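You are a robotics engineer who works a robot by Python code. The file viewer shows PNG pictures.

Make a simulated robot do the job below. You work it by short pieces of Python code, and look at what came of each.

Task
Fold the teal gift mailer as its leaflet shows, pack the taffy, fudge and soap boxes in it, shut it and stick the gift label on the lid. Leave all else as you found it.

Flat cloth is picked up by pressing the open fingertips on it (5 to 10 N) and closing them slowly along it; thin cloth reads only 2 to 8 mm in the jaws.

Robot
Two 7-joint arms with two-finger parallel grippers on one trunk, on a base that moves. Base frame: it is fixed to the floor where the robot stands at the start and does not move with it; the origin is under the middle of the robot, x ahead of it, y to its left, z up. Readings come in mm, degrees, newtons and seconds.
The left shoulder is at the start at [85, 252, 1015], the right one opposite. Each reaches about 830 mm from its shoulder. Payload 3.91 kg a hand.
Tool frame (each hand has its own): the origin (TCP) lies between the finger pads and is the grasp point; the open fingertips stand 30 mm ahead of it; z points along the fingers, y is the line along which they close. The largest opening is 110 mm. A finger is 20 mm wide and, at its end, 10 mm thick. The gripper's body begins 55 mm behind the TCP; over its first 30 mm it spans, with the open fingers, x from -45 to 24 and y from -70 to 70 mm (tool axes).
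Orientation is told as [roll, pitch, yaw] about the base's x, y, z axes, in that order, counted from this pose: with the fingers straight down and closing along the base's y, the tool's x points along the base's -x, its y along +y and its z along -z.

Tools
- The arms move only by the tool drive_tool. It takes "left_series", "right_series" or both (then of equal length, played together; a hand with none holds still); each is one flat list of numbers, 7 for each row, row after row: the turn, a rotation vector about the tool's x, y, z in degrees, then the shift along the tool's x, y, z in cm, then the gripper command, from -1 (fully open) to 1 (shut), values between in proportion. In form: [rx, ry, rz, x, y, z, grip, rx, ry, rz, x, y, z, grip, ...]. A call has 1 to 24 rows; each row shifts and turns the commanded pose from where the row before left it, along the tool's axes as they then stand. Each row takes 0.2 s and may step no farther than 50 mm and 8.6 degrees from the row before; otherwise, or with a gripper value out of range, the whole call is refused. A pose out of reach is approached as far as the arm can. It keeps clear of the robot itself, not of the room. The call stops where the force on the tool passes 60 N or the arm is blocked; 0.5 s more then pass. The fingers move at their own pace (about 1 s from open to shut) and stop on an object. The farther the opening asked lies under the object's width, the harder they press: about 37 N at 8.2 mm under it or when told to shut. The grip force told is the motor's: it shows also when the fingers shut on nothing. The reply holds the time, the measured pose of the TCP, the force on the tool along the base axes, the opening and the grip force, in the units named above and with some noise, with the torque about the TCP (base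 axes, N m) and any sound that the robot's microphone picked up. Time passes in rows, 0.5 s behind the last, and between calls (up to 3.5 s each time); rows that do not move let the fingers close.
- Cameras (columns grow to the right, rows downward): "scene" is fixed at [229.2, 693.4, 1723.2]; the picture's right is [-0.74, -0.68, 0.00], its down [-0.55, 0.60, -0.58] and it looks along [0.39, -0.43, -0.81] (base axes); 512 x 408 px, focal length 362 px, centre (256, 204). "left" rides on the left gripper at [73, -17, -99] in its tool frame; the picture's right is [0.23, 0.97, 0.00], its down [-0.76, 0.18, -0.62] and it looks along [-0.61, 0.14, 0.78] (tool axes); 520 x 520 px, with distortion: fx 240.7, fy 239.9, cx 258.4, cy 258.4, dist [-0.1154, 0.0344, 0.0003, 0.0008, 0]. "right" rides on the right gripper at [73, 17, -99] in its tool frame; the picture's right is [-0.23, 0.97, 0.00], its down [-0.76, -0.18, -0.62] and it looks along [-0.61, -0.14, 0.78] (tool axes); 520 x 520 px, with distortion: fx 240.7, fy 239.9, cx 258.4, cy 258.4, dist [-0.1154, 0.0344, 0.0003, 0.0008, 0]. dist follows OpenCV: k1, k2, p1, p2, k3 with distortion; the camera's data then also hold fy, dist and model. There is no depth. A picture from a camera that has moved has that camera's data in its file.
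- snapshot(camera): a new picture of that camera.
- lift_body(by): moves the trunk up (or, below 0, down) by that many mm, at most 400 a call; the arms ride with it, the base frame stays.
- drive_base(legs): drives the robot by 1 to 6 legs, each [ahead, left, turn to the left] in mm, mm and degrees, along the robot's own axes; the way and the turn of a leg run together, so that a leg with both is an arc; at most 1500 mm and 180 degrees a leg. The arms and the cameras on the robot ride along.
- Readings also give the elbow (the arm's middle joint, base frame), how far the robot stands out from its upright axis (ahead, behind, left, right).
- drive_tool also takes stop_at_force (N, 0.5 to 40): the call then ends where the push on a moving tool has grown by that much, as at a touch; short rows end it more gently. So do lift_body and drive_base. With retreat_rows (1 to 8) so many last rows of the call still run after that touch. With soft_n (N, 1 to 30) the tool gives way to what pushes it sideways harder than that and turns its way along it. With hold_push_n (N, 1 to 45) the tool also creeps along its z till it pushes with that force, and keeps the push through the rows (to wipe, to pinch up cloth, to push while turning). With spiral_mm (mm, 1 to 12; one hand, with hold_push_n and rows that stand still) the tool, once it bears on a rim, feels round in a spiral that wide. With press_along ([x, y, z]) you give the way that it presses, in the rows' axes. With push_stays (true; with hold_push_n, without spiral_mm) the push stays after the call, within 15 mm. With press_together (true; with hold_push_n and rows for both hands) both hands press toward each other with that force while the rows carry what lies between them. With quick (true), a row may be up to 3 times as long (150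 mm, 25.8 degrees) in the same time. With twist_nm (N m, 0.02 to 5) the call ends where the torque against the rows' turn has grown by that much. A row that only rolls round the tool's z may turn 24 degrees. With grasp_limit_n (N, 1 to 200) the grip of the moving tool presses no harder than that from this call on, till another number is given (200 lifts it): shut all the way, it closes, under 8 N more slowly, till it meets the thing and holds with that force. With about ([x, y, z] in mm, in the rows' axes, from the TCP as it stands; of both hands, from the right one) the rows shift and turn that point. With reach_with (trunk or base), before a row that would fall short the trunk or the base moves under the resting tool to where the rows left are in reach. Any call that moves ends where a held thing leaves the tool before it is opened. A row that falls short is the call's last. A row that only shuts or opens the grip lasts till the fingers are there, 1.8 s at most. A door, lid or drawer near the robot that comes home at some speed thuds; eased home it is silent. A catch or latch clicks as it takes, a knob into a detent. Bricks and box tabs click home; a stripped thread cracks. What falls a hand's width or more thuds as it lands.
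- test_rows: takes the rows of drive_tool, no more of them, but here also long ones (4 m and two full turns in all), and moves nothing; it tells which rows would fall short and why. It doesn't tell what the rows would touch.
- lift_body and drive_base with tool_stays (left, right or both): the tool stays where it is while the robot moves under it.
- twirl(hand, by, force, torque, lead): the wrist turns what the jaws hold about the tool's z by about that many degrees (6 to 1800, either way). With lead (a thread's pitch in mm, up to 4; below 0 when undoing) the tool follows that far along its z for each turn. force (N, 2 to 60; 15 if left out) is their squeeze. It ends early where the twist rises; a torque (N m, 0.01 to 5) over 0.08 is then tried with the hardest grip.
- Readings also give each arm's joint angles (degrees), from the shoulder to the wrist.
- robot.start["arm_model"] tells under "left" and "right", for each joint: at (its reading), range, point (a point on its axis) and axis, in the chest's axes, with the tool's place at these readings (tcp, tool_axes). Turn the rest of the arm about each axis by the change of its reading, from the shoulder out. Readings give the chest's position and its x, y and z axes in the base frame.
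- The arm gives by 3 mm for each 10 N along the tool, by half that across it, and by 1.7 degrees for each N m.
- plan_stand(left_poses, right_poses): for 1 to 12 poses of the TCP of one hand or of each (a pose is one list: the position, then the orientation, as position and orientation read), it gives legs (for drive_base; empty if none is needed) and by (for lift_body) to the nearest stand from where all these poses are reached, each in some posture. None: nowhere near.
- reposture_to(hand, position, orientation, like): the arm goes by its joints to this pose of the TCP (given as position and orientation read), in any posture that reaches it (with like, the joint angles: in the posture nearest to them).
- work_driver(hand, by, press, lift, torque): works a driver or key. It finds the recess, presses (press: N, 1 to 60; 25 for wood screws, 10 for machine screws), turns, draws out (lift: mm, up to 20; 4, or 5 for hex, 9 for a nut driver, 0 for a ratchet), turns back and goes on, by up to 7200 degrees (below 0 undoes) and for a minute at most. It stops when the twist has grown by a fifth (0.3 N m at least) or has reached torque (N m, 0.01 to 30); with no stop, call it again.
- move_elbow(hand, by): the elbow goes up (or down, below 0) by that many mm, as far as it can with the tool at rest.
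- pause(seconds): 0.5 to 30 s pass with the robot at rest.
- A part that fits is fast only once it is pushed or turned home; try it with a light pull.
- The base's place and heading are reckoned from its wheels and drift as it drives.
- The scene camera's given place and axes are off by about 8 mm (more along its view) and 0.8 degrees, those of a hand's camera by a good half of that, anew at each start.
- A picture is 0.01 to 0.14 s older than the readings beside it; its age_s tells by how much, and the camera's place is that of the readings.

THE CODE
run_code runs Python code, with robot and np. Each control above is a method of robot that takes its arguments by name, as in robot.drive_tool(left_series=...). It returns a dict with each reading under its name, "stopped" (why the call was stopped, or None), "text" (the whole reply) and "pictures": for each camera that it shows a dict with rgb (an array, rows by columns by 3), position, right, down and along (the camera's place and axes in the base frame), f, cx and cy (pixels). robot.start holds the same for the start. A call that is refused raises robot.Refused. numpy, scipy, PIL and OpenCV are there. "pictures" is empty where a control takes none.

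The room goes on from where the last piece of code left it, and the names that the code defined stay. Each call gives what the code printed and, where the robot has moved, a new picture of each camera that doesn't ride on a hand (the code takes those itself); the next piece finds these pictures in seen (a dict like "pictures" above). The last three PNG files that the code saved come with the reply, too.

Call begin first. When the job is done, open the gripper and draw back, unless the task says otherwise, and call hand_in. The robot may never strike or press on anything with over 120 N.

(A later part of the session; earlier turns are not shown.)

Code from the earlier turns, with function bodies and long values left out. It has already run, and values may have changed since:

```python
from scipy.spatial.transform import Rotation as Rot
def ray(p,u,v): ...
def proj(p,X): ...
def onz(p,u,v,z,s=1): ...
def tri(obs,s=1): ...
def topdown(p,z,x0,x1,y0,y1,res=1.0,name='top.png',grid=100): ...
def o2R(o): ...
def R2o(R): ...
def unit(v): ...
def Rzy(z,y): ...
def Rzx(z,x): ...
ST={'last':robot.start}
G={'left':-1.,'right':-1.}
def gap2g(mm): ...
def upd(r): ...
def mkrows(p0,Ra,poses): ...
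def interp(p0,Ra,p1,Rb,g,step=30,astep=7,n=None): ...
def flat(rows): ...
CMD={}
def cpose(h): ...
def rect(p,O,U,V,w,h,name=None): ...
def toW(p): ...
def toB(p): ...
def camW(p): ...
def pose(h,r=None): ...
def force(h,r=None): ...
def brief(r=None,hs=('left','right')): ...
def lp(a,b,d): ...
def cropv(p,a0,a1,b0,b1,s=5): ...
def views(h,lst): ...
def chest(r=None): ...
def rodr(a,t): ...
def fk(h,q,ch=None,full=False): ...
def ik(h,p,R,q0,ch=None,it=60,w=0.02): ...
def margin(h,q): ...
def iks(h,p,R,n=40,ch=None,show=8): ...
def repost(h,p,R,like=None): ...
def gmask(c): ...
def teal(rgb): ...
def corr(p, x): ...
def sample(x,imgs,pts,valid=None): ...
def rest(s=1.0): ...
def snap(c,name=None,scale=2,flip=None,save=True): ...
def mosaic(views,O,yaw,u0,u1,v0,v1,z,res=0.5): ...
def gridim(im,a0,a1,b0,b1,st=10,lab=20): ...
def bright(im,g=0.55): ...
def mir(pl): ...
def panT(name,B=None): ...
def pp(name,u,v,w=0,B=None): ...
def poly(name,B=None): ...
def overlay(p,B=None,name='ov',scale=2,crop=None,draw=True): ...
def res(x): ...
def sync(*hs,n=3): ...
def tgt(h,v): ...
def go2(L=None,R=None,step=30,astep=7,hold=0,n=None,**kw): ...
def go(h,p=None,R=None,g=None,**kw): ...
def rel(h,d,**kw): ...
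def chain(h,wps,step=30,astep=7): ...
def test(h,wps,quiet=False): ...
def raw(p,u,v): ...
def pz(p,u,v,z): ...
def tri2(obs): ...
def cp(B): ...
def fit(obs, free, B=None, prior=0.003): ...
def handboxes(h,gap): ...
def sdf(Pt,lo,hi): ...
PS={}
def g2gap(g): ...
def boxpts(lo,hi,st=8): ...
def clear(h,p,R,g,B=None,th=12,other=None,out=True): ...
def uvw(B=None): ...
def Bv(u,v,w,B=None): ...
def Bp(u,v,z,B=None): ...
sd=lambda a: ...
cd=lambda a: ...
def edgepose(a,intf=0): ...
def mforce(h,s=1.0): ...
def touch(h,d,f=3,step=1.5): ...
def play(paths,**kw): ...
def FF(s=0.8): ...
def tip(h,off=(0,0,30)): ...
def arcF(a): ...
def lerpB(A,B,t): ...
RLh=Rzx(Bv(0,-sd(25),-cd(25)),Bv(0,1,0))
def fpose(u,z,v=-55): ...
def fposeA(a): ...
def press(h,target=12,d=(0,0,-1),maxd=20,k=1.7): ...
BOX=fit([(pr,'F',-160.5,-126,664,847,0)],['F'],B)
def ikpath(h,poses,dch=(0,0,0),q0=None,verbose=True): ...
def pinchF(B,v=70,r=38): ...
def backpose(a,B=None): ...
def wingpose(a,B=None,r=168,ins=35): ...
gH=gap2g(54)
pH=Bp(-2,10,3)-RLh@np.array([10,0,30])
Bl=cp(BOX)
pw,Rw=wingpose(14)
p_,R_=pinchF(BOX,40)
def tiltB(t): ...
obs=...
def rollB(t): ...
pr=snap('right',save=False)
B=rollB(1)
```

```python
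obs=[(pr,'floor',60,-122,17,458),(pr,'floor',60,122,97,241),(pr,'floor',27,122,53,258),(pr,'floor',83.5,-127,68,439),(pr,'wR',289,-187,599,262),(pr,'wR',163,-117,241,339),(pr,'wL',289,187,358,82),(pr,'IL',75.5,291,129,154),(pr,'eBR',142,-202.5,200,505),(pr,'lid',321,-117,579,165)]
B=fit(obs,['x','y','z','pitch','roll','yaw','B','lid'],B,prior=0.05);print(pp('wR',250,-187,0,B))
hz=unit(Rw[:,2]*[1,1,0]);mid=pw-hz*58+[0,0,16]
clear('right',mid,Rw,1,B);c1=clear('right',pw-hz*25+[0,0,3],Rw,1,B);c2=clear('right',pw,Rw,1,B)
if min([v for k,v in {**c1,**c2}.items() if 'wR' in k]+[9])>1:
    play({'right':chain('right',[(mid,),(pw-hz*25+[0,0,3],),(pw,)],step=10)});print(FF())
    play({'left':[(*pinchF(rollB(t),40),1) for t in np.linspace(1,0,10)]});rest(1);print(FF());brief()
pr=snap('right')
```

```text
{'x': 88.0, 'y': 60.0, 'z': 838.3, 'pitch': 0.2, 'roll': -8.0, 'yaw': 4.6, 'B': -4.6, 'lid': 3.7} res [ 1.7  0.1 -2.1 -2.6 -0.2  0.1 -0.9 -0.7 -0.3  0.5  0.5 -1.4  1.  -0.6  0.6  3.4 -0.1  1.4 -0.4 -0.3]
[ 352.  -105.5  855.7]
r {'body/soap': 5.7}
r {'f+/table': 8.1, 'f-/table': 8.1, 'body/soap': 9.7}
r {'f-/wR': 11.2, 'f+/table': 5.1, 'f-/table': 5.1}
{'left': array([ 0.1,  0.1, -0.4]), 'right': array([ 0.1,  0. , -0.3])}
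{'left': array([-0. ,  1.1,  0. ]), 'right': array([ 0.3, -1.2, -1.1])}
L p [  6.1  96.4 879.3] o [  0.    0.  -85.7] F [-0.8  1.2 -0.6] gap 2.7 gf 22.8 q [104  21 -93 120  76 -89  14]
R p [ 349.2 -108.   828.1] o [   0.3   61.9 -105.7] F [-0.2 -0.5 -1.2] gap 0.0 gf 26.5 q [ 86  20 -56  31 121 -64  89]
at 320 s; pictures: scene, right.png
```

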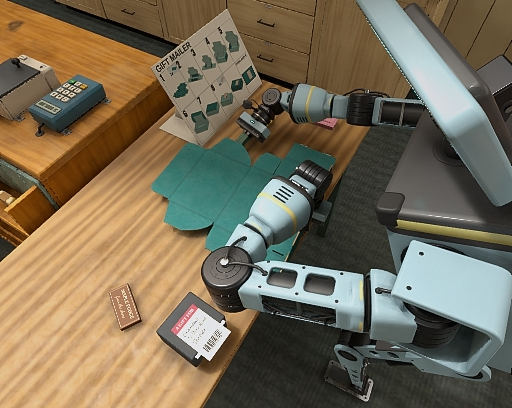

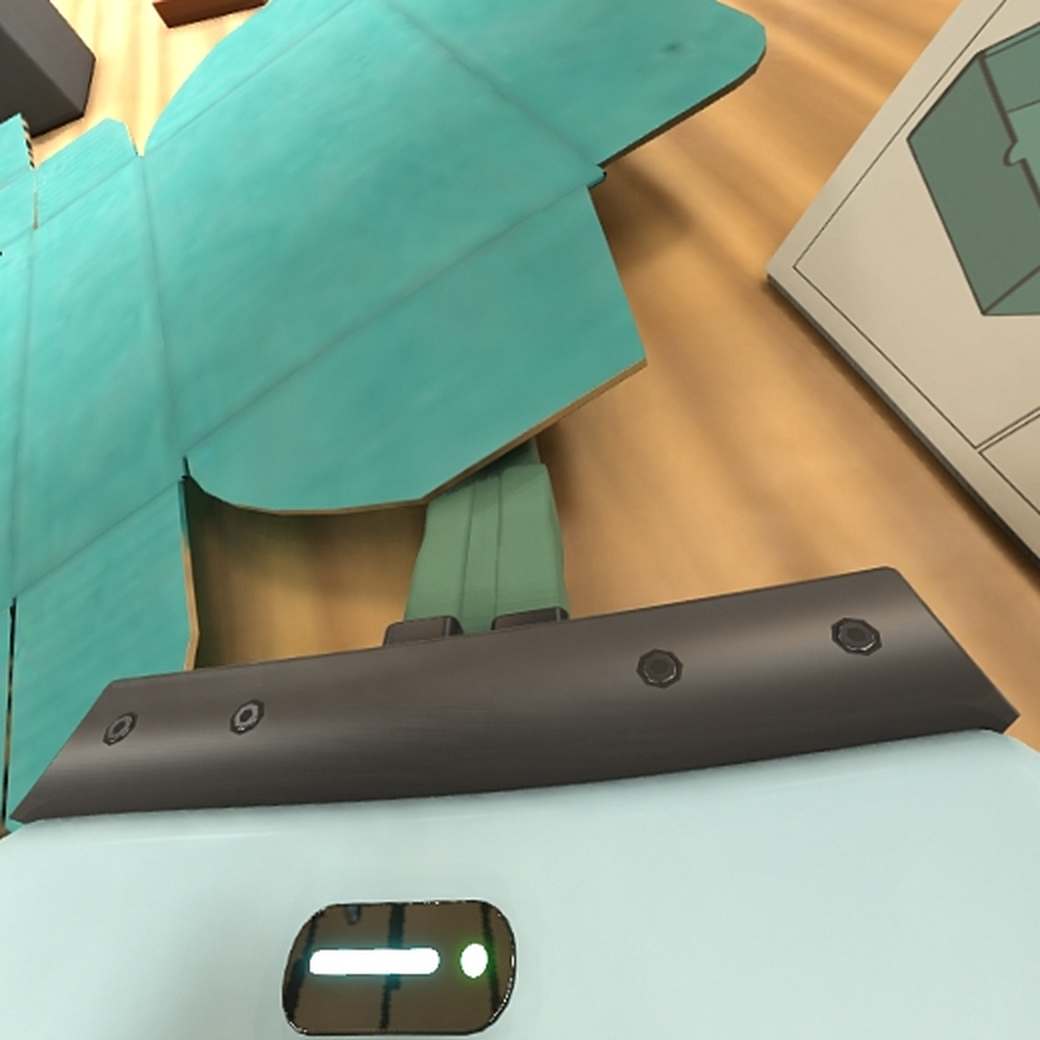

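```python
C=cp(BOX);C['z']+=2;C['roll']=-3
go('left',*pinchF(C,40),n=4,hold=1);go('left',g=gap2g(54),hold=4,grasp_limit_n=200)
rel('left',[0,0,62],step=15);print(FF())
go('left',pH+[0,0,85],RLh,gH,hold=2)
pr=snap('right');pl=snap('left',save=False);overlay(pl,None,'left');
```

```text
{'left': array([-0. ,  0. ,  0.5]), 'right': array([ 0.1, -0.1, -0.8])}
at 327 s; pictures: scene, right.png, left.png
```

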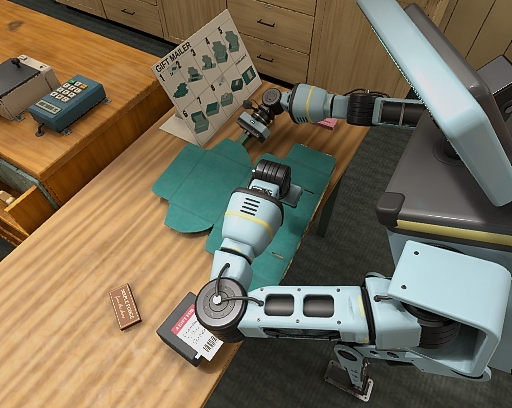

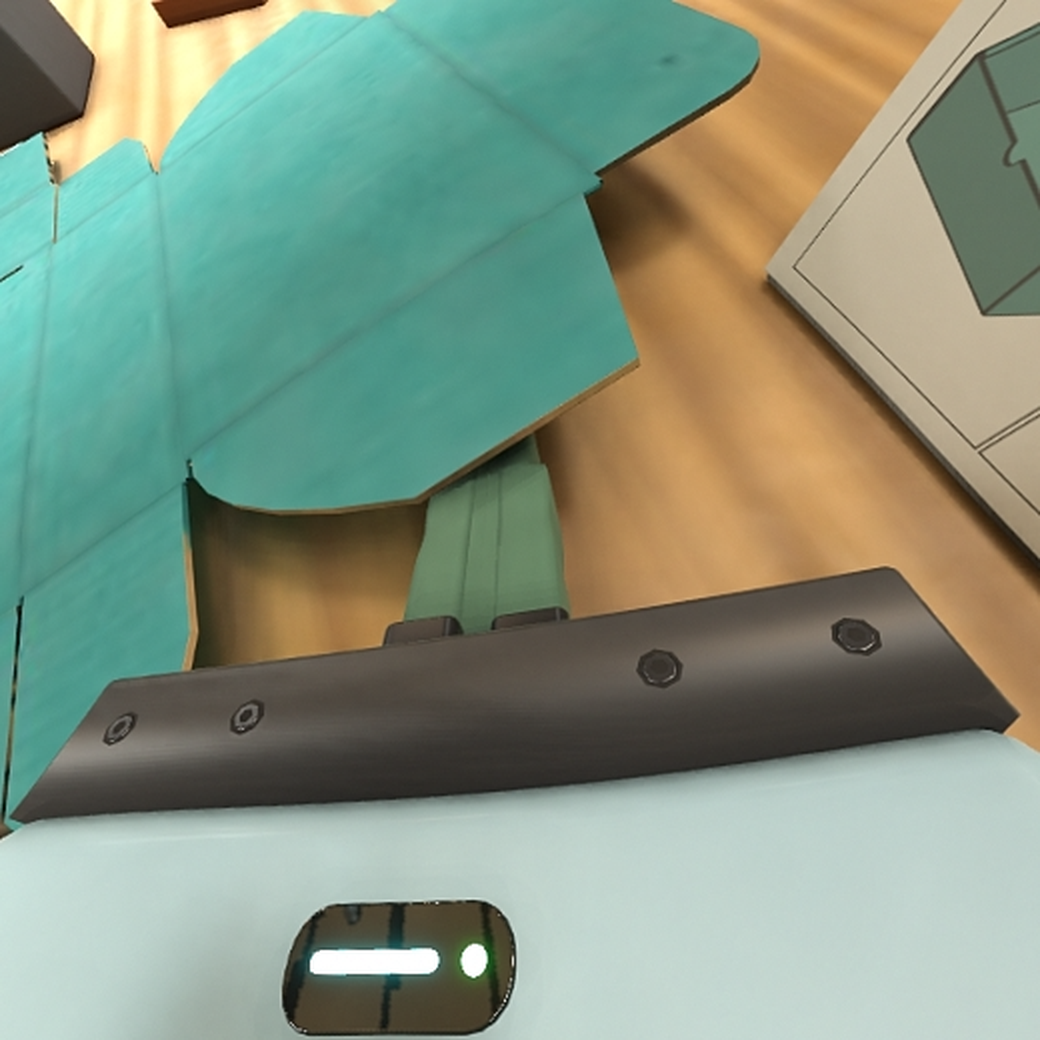

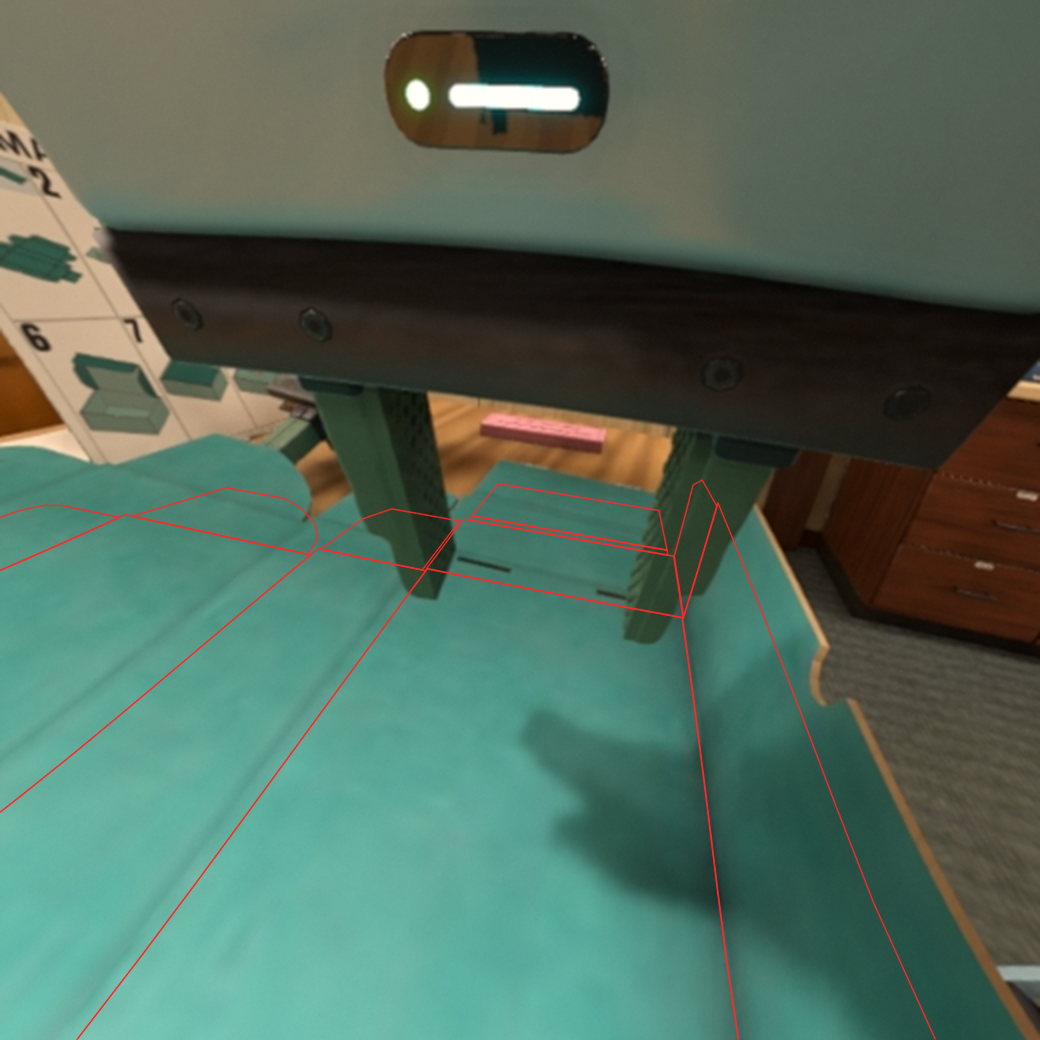

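```python
BOX['a']['F']=68.
gH=gap2g(76);pH=Bp(-16,5,3)-RLh@np.array([10,0,30])
B=cp(BOX);B['a']['B']=97;clear('left',pH,RLh,gH,B)
go('left',pH+[0,0,30],RLh,gH);go('left',pH+[0,0,0],step=5);print(press('left',20))
for a in(22,32,42,52):
    go('right',*wingpose(a),step=8);print(a,FF())
pr=snap('right');pl=snap('left',save=False);B['a']['B']=40;overlay(pl,B,'left');
```

```text
l {'f+/floor': 0.5, 'f-/floor': 0.5, 'body/lid': 8.5, 'f+/table': 3.0, 'f-/table': 3.0}
(np.float64(21.949999999999996), 9.981176470588236)
22 {'left': array([ 0.7,  4.2, 21.3]), 'right': array([-0.3, -0.4, -1.8])}
32 {'left': array([ 0.8,  4.5, 21. ]), 'right': array([ 0.8, -0.2, -2.2])}
42 {'left': array([ 0.3,  4. , 21.1]), 'right': array([-0.1, -0.2, -2.9])}
52 {'left': array([ 0.1,  4.2, 21.6]), 'right': array([ 1.5, -0.7, -1.7])}
at 341 s; pictures: scene, right.png, left.png
```

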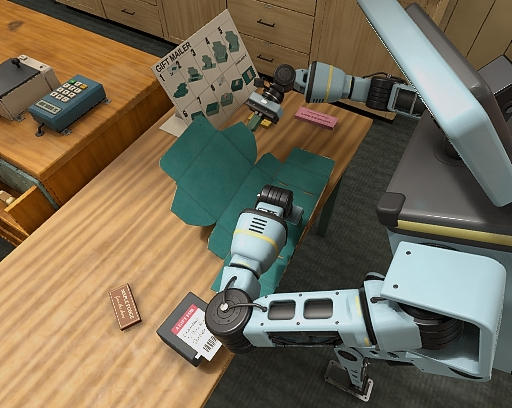

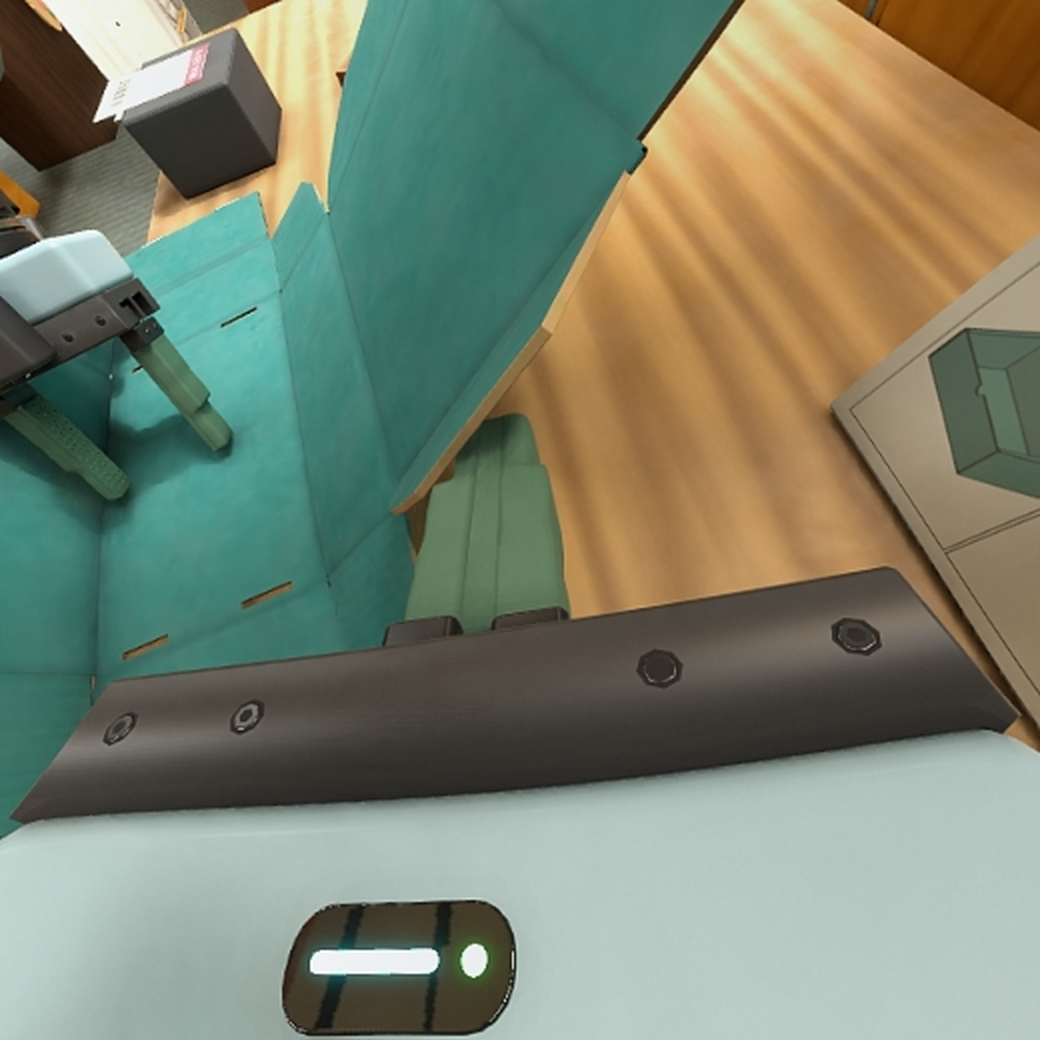

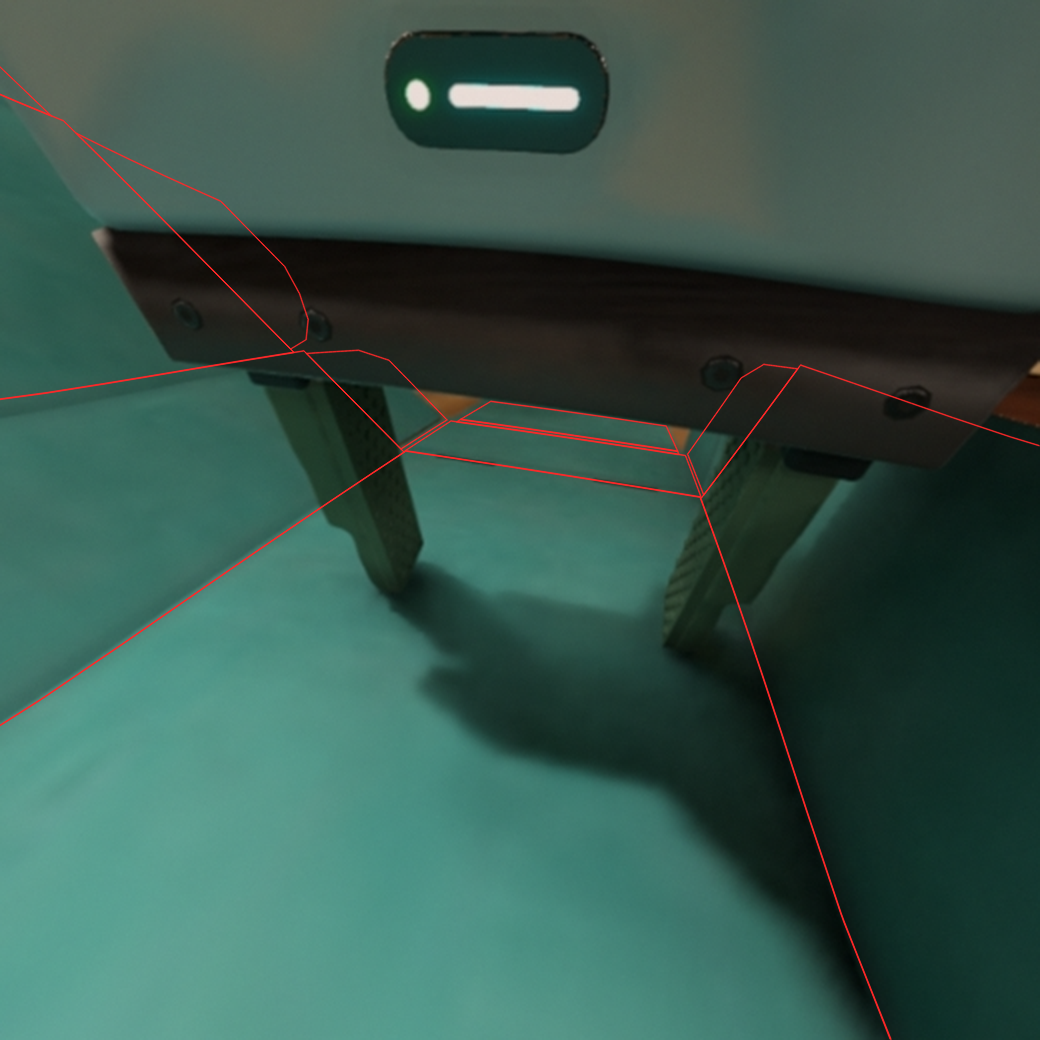

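```python
obs=[(pr,'floor',60,-122,291,585),(pr,'floor',27,-122,243,605),(pr,'floor',-27,-122,167,637),(pr,'floor',60,122,256,309),(pr,'floor',27,122,222,325),(pr,'wR',289,-187,544,328),(pr,'wR',163,-117,395,507),(pr,'IL',75.5,291,259,192),(pr,'lid',321,-117,643,150),(pr,'lid',161,120,328,211)]
B=fit(obs,['x','y','yaw','B','lid','wR'],B,prior=0.05);BOX=cp(B)
for a in(62,72,82,92):
    go('right',*wingpose(a),step=8);print(a,FF())
pr=snap('right',save=False);B['a']['B']=76;overlay(pr,B,'right');
```

```text
{'x': 90.9, 'y': 61.4, 'yaw': 4.3, 'B': 34.3, 'lid': 6.3, 'wR': 35.3} res [ -0.2   1.8  -0.8   2.1  -0.6   1.9   1.3   0.6   0.7   1.3  -1.2   1.6  -0.  -11.4   2.3   2.    1.7   0.3  -0.7   2.3]
62 {'left': array([ 0.4,  4.1, 21.7]), 'right': array([ 1.2, -0.1, -1.6])}
72 {'left': array([ 0.2,  3.8, 21.5]), 'right': array([ 1.8, -1.6, -0.8])}
82 {'left': array([ 0.3,  4.3, 21.2]), 'right': array([ 1.4, -0.7, -1.3])}
92 {'left': array([ 0.4,  3.6, 21.4]), 'right': array([ 1.9, -0.7, -1.5])}
at 349 s; pictures: scene, right.png
```

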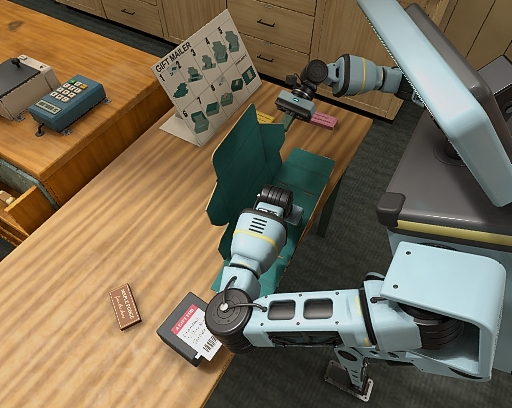

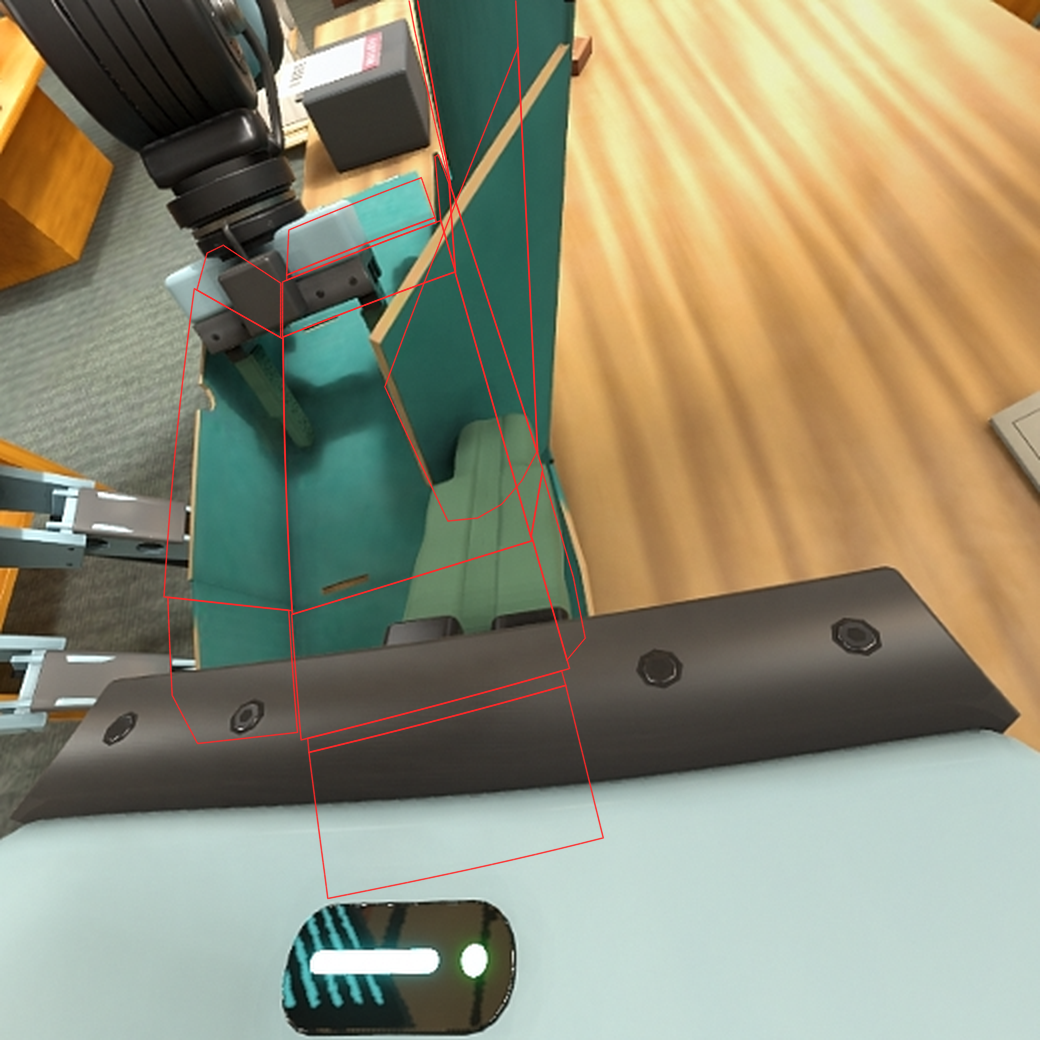

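```python
obs=[(pr,'floor',-27,-122,368,577),(pr,'floor',-60,-122,323,590),(pr,'wR',289,-187,377,340,0),(pr,'wR',314,-117,566,46,0),(pr,'wR',163,-117,549,459,0),(pr,'F',-160.5,-126,191,582,0),(pr,'IL',75.5,291,419,172)]
B=fit(obs,['x','y','yaw','B','lid','wR','F'],B,prior=0.05);BOX=cp(B)
print(tip('right'))
def lidpose(a,r,v=-88,B=None,lid=3):
    t=np.clip((a-70)/55,0,1)
    z=unit((1-t)*np.array([0.02,0.88,-0.47])+t*np.array([-0.25,0.72,-0.65]));n=np.array([-sd(a+lid),0,cd(a+lid)])
    Rb=Rzx(z,[0,0,1]);c=np.array([82+min(r,78.5)*cd(a),v,1.5+min(r,78.5)*sd(a)])+max(r-78.5,0)*np.array([cd(a+lid),0,sd(a+lid)])-1.5*n
    cs=np.array([[x,y,0] for x in(-10,10) for y in(-10,10)])@Rb.T
    c=c-n*(cs@n).max();R=uvw(B)@Rb
    return Bp(*c,B)-R@np.array([0,0,30]),R
for a,r_,v in((74,150,-125),(74,140,-90),(80,115,-88),(95,100,-88),(128,95,-88)):
    C=cp(BOX);C['a'].update(B=a,lid=3,wR=25);p,R=lidpose(a,r_,v);print(a,uvw().T@(p+R[:,2]*30-Bp(0,0,0)));clear('right',p,R,1,C)
test('right',[lidpose(*x) for x in((74,150,-125),(74,140,-90),(80,115,-88),(95,100,-88),(128,95,-88))])
```

```text
{'x': 91.4, 'y': 62.2, 'yaw': 4.2, 'B': 72.5, 'lid': 7.5, 'wR': 46.4, 'F': 85.0} res [-1.1  1.3 -1.5  1.9 -1.1  2.4  1.8 -2.4 -0.8 -5.7 -0.3 -0.7  1.3  1.8]
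[  89.5 -157.4  154.9]
74 [ 132.6 -125.   143.7]
r {'f+/lid': 10.2, 'f-/lid': 2.0, 'f+/wR': 10.2, 'f-/wR': 1.3, 'body/wR': 5.7}
74 [130.3 -90.  133.9]
r {'f+/lid': 5.6, 'f-/lid': -6.1, 'f+/wR': 5.6, 'f-/wR': -6.3, 'body/wR': -21.7}
80 [112.6 -88.  113.5]
r {'f+/lid': 8.6, 'f-/lid': -4.3, 'f+/wR': 8.5, 'f-/wR': -4.3, 'body/wR': -23.2, 'cam/wR': 9.3, 'wrist/wR': 5.8}
95 [ 83.8 -88.  102.6]
r {'f+/lid': 9.9, 'f-/lid': 0.3, 'f-/wR': 1.2, 'body/wR': -14.5}
128 [ 31.9 -88.   83.7]
r {'f+/B': 11.2, 'f-/B': 11.2, 'f+/lid': 7.3, 'f-/lid': 0.1}
right every row is in reach
at 349 s; pictures: scene
```

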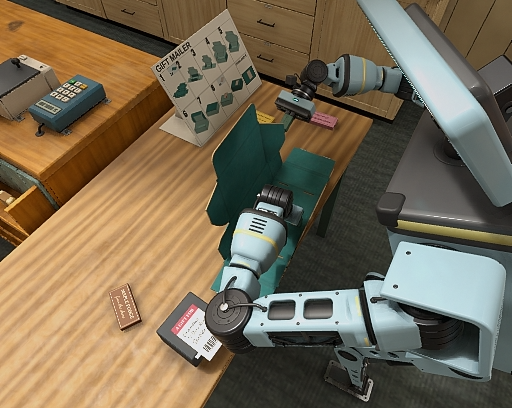

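```python
def lidpose(a,r,v=-100,B=None,lid=3):
    t=np.clip((a-70)/55,0,1)
    z=unit((1-t)*np.array([-0.12,0.92,-0.37])+t*np.array([-0.25,0.80,-0.55]));n=np.array([-sd(a+lid),0,cd(a+lid)])
    Rb=Rzx(z,[0,0,1]);c=np.array([82+min(r,78.5)*cd(a),v,1.5+min(r,78.5)*sd(a)])+max(r-78.5,0)*np.array([cd(a+lid),0,sd(a+lid)])-1.5*n
    cs=np.array([[x,y,0] for x in(-10,10) for y in(-10,10)])@Rb.T
    c=c-n*(cs@n).max();R=uvw(B)@Rb
    return Bp(*c,B)-R@np.array([0,0,30]),R
R1=lidpose(74,140)[1]
def tipose(u,v,z,R): return Bp(u,v,z)-R@np.array([0,0,30]),R
Rm=CMD['right'][1]@Rot.from_rotvec(0.5*Rot.from_matrix(CMD['right'][1].T@R1).as_rotvec()).as_matrix()
ok=test('right',[tipose(110,-141,148,Rm),lidpose(73,140,-118),lidpose(73,130),lidpose(96,105),lidpose(130,97)])
if ok:
    play({'right':chain('right',[tipose(110,-141,148,Rm),lidpose(73,140,-118),lidpose(73,132)],step=6,astep=3)});print(FF())
    for a,r_ in((80,120),(88,110),(96,105)):
        go('right',*lidpose(a,r_),step=6);print(a,FF())
pr=snap('right',save=False);B['a'].update(B=96,lid=3,wR=40);overlay(pr,B,'right');
```

```text
right every row is in reach
{'left': array([ 0.8,  4.2, 21.1]), 'right': array([ 1.2, -2.6,  1.1])}
80 {'left': array([ 1. ,  3.3, 21. ]), 'right': array([ 0.3,  0. , -0.4])}
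88 {'left': array([ 0.5,  3.5, 21. ]), 'right': array([0.1, 0.1, 0.2])}
96 {'left': array([ 0.7,  3.3, 20.7]), 'right': array([ 0.2, -0. , -0.1])}
at 360 s; pictures: scene, right.png
```

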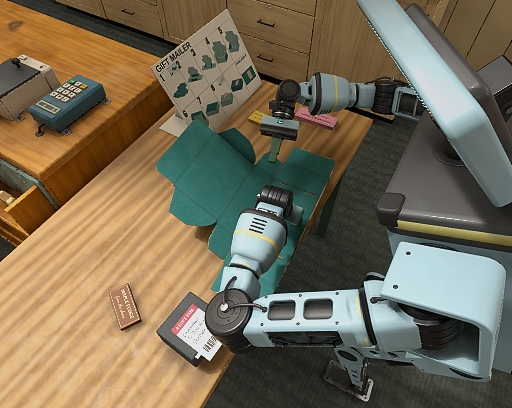

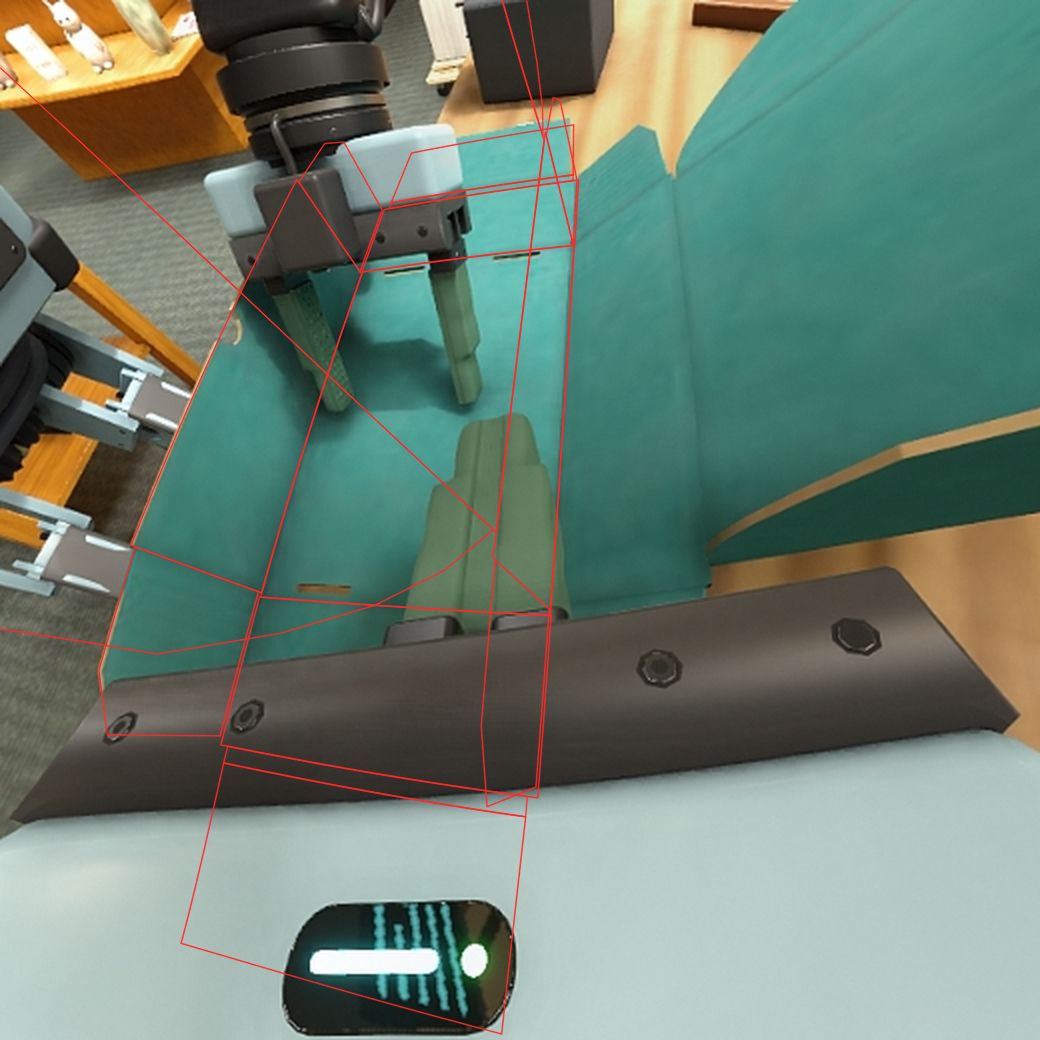

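```python
B['a'].update(B=38,lid=0,wR=50)
obs=[(pr,'floor',-27,-122,350,590),(pr,'floor',-60,-122,298,587),(pr,'floor',60,122,539,253),(pr,'floor',27,122,493,258),(pr,'wR',230,-187,902,451,0),(pr,'wR',163,-117,709,552,0),(pr,'F',-160.5,-126,131,548,0),(pr,'IL',75.5,291,570,118),(pr,'lid',161,120,675,177),(pr,'eBL',142,202.5,640,124),(pr,'B',160.5,-126,709,587)]
B=fit(obs,['x','y','yaw','B','lid','wR','F'],B,prior=0.05);BOX=cp(B)
overlay(snap('scene',save=False),scale=3,crop=(300,250,1100,950));overlay(pr,B,'right');
```

```text
{'x': 91.2, 'y': 63.1, 'yaw': 4.7, 'B': 35.6, 'lid': -1.5, 'wR': 81.3, 'F': 84.2} res [-0.9 -0.3 -1.  -0.2  0.4 -0.6  0.7 -0.4 -0.   0.   2.7  3.7 -0.  -1.6 -0.1  2.3 -2.  -1.6 -0.6 -0.1 -0.4 -1.8]
at 360 s; pictures: ov.png, right.png
```

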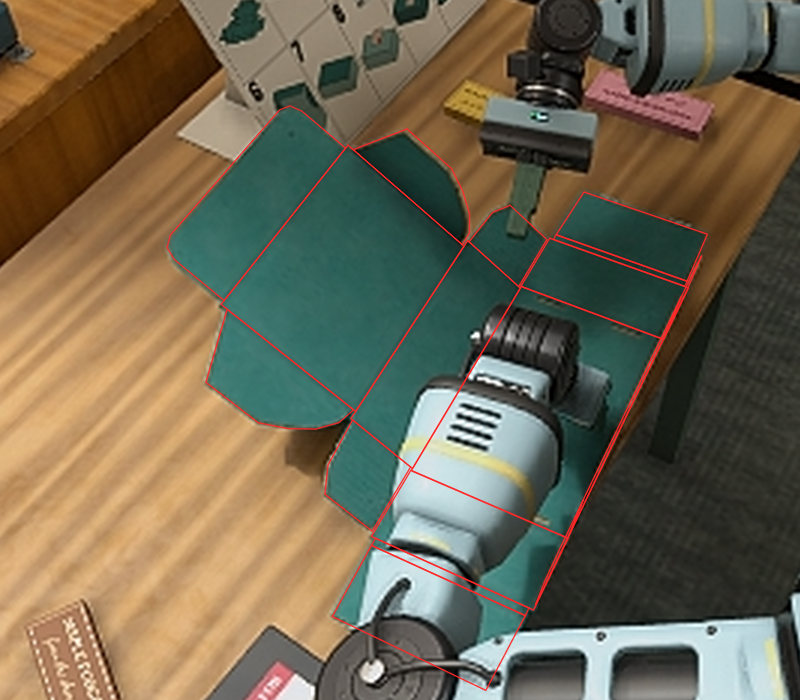

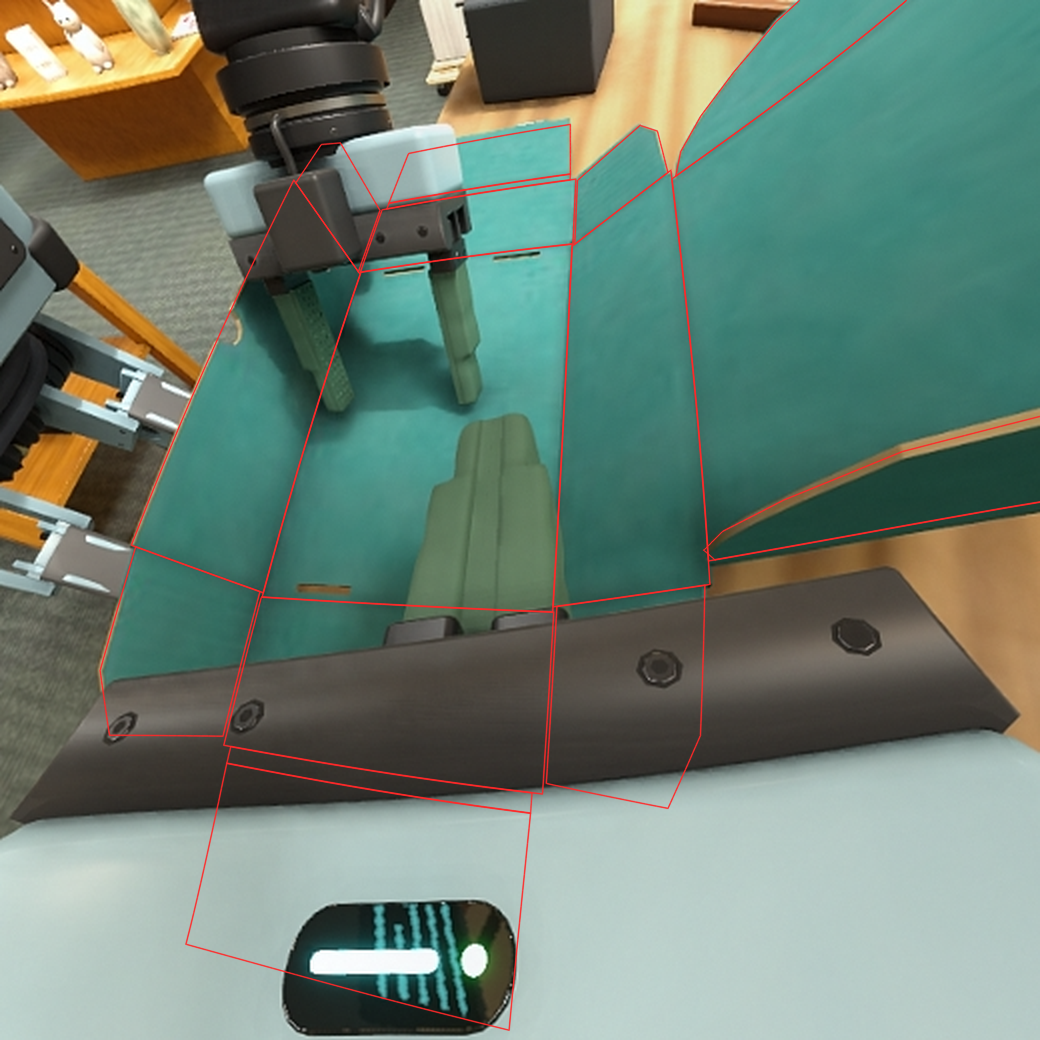

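```python
def pdist(h,p,R,g,B,pans,parts=('f+','f-')):
    hb=handboxes(h,g2gap(g));d=1e9
    for n in pans:
        Rp,t=panT(n,B);Pt=(PS[n]@Rp.T+t-p)@R
        for part in parts:
            for b in hb[part]: d=min(d,sdf(Pt,*b).min())
    return d-1.5
def snug(h,p,R,g,B,pans,n,back=45,parts=('f+','f-')):
    p=p-n*back
    for i in range(60):
        d=pdist(h,p,R,g,B,pans,parts)
        if d<0.15: break
        p=p+n*d
    return p
def lidpose(a,lid=5,v=-72):
    r=np.interp(a,[35,60,80,100,130],[178,150,120,105,100]);zu=np.interp(a,[35,70,100,130],[0.25,0.05,-0.12,-0.2]);zd=np.interp(a,[35,70,100,130],[0.2,0.25,0.35,0.5])
    R=uvw()@Rzx([zu,np.sqrt(1-zu*zu-zd*zd),-zd],[0,0,1]);C=cp(BOX);C['a'].update(B=a,lid=lid)
    n=panT('lid',C)[0][:,2];p=pp('lid',82+r,v,0,C)-R[:,2]*30
    return snug('right',p,R,1,C,['lid','B','wR'],n),R
for a in(35,50,70,90,100,115,130):
    C=cp(BOX);C['a'].update(B=a,lid=5 if a>35 else -2);p,R=lidpose(a,C['a']['lid']);print(a,np.round(uvw().T@(p+R[:,2]*30-Bp(0,0,0))),end=' ');clear('right',p,R,1,C,other=(*CMD['left'],G['left']))
p0,R0_=lidpose(35,-2);n0=panT('lid',BOX)[0][:,2];pin=p0-n0*12;pout=pin-unit(R0_[:,2]*[1,1,0])*75+[0,0,8]
pup=CMD['right'][0]+Bv(0,-125,25)
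for p,R in interp(*CMD['right'],pup,CMD['right'][1],0,n=2)[:0]: pass
for p,R,_ in chain('right',[(pup,),(pout+[0,0,10],R0_),(pout,),(pin,)],step=35,astep=15): clear('right',p,R,1)
test('right',[(pup,CMD['right'][1]),(pout,R0_),(pin,R0_)]+[lidpose(a) for a in(50,70,100,130)])
```

```text
35 [248. -72.  73.] r {'f+/lid': 7.9, 'f-/lid': 0.0, 'body/eBR': 9.4, 'f+/wR': 7.9, 'f-/wR': 0.2, 'body/wR': 4.3}
50 [206. -72. 111.] r {'f+/lid': 11.1, 'f-/lid': 0.3, 'f+/wR': 11.1, 'f-/wR': 0.0, 'body/wR': 8.9}
70 [145. -72. 124.] r {'f-/lid': 0.2, 'f-/wR': 0.0}
90 [ 92. -72. 115.] r {'f+/lid': 11.0, 'f-/lid': 0.0, 'f-/wR': 1.3}
100 [ 74. -72. 108.] r {'f+/lid': 9.8, 'f-/lid': 0.0, 'f-/wR': 5.2}
115 [ 49. -72. 100.] r {'f+/lid': 8.1, 'f-/lid': 0.1, 'f-/wR': 10.6}
130 [ 25. -72.  85.] r {'f+/lid': 5.3, 'f-/lid': 0.1}
r {}
r {}
r {}
r {}
r {}
r {}
r {}
r {}
r {}
r {}
r {}
r {'body/eBR': 11.4}
r {'body/eBR': 11.4, 'body/wR': 6.5}
right every row is in reach
at 360 s; pictures: scene
```

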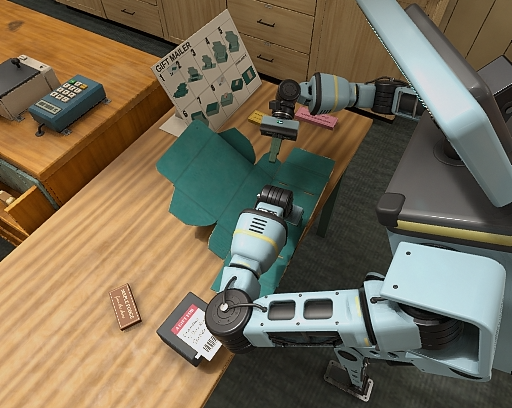

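```python
play({'right':chain('right',[(pup,),(pout+[0,0,10],R0_),(pout,)],step=20)+[]});play({'right':chain('right',[(pin,)],step=12)});print(FF())
LP={a:lidpose(a,np.interp(a,[35,60],[-2,5])) for a in range(35,141,5)}
for a0,a1 in((35,55),(60,75),(80,95)):
    play({'right':chain('right',[LP[a] for a in range(a0,a1+1,5)],step=8)});print(a1,FF())
pr=snap('right',save=False);B['a'].update(B=95,lid=5);overlay(pr,B,'right');
```

```text
{'left': array([ 0.6,  3.6, 21. ]), 'right': array([0.3, 0.2, 0. ])}
55 {'left': array([ 0.8,  3.6, 20.9]), 'right': array([0.8, 0. , 0.1])}
75 {'left': array([ 0.4,  3.3, 21.2]), 'right': array([ 1.3, -0.6,  0.2])}
95 {'left': array([ 0.4,  3.1, 20.9]), 'right': array([1.4, 0.8, 0.3])}
at 376 s; pictures: scene, right.png
```

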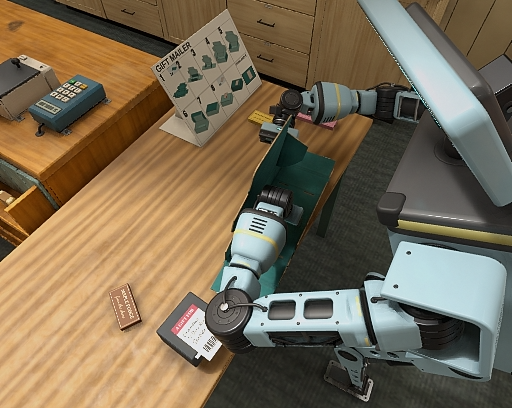

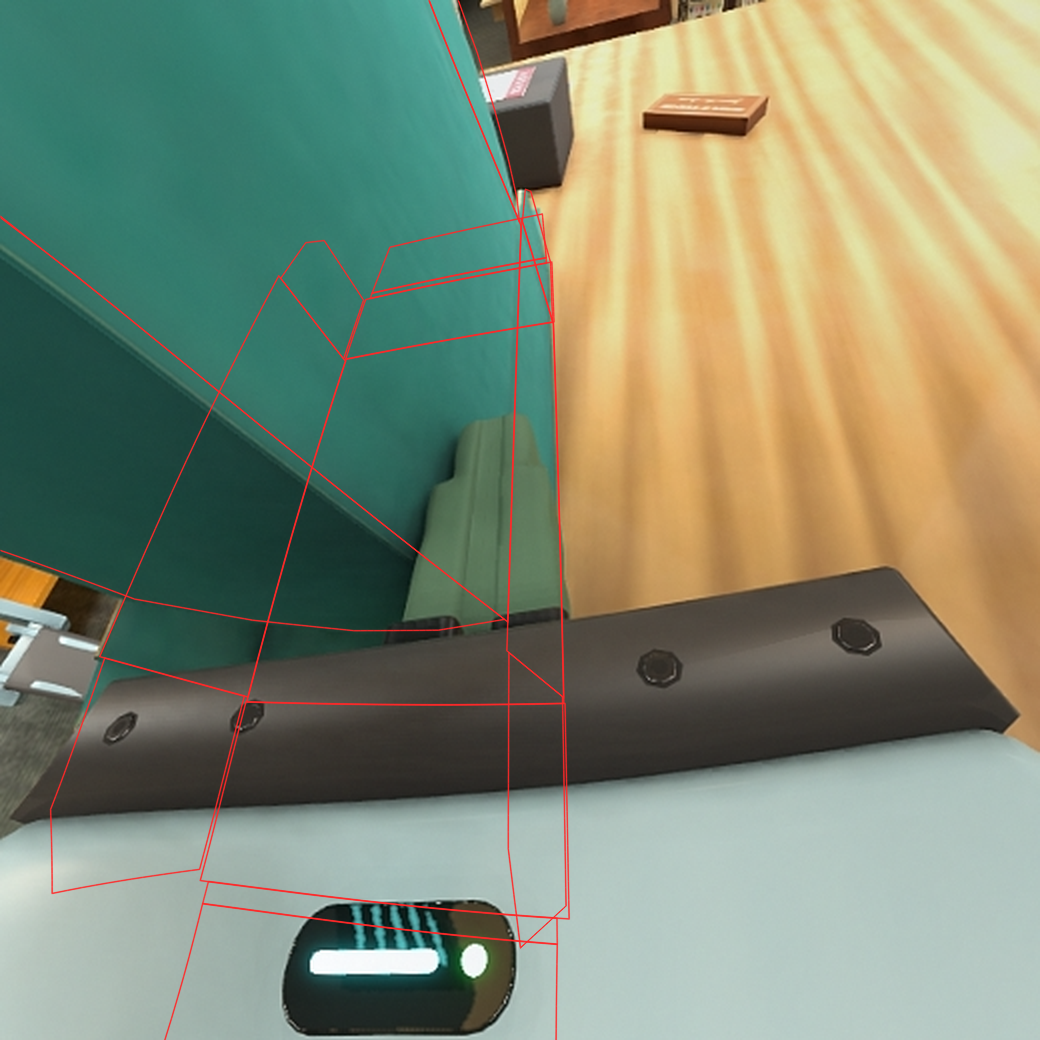

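```python
play({'right':chain('right',[LP[a] for a in range(90,54,-5)],step=8)});print(FF())
rel('left',[0,0,15],n=3);rel('left',Bv(0,10,85),step=20)
p_,R_=pinchF(BOX,-30);print(p_)
C=cp(BOX);C['a'].update(F=58,B=132,lid=6);clear('left',*pinchF(C,-30),1,C,other=(*LP[130],1))
test('left',[(p_-R_[:,2]*65,R_),(p_,R_),pinchF(C,-30)])
go('left',p_-R_[:,2]*65,R_,gap2g(40),hold=2)
pl=snap('left',save=False);B['a'].update(B=58,lid=0);overlay(pl,B,'left');
```

```text
{'left': array([ 0.5,  3.2, 21.1]), 'right': array([ 0.1, -0.1,  0.2])}
[  5.1  25.9 869.2]
l {'f+/F': -1.5, 'f-/F': -1.5, 'body/lid': 9.7, 'body/tuck': 1.9}
left every row is in reach
at 385 s; pictures: scene, left.png
```

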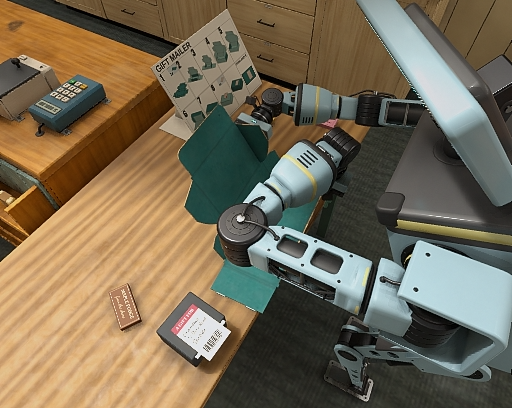

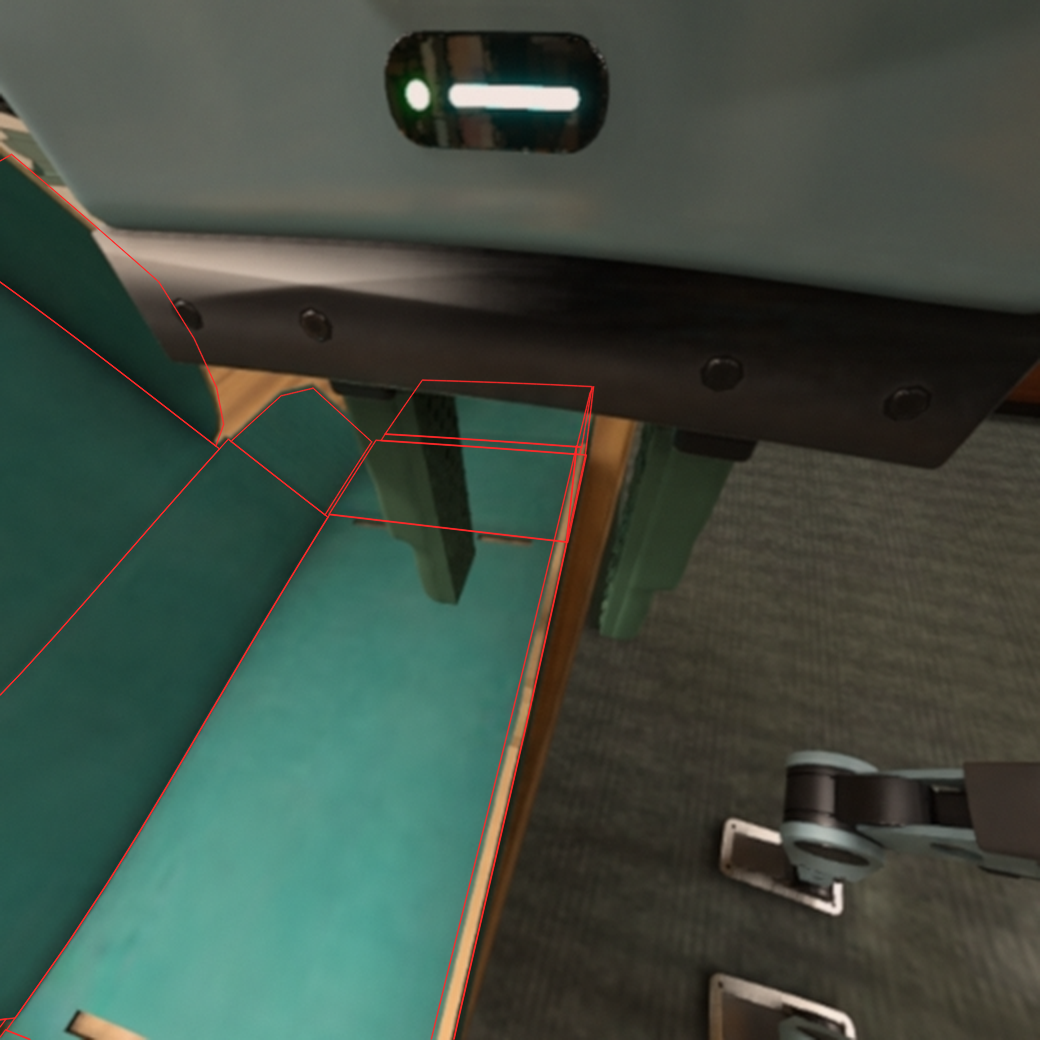

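```python
go('left',p_,R_,step=15,hold=1);go('left',g=1,hold=5,grasp_limit_n=35)
def FB(a,dz=0):
    C=cp(BOX);C['a']['F']=a;C['z']+=dz;return C
play({'left':[(*pinchF(FB(a,-1),-30),1) for a in np.linspace(84,58,8)]});print(FF())
for a0,a1 in((60,90),(95,110),(115,125)):
    play({'right':chain('right',[LP[a] for a in range(a0,a1+1,5)],step=8)});print(a1,FF())
go('right',*lidpose(128),n=2);print(FF())
pl=snap('left',save=False);C=FB(58);C['a'].update(B=128,lid=5);overlay(pl,C,'a');sc=snap('scene',save=False);overlay(sc,C,scale=3,crop=(300,250,1100,950))
play({'right':chain('right',[LP[a] for a in range(125,74,-5)],step=8)});rest(1);print(FF())
pl=snap('left',save=False);C=FB(58);C['a'].update(B=90,lid=0);overlay(pl,C,'left');
```

```text
{'left': array([ 0.2, -0.2,  0.4]), 'right': array([-0.1,  0.1,  0.4])}
90 {'left': array([-1.1,  0. ,  0.3]), 'right': array([ 1.2, -0.1,  0.8])}
110 {'left': array([-1.7, -0.6,  0.3]), 'right': array([1.6, 0.4, 0.3])}
125 {'left': array([-3.7, -0.4,  1.1]), 'right': array([6.9, 0.1, 2.9])}
{'left': array([-3.9, -0.5,  1.7]), 'right': array([ 7.4, -0.2,  4.4])}
{'left': array([-0.1,  0.1,  0.5]), 'right': array([-0.,  0., -0.])}
at 408 s; pictures: scene, a.png, ov.png, left.png
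```

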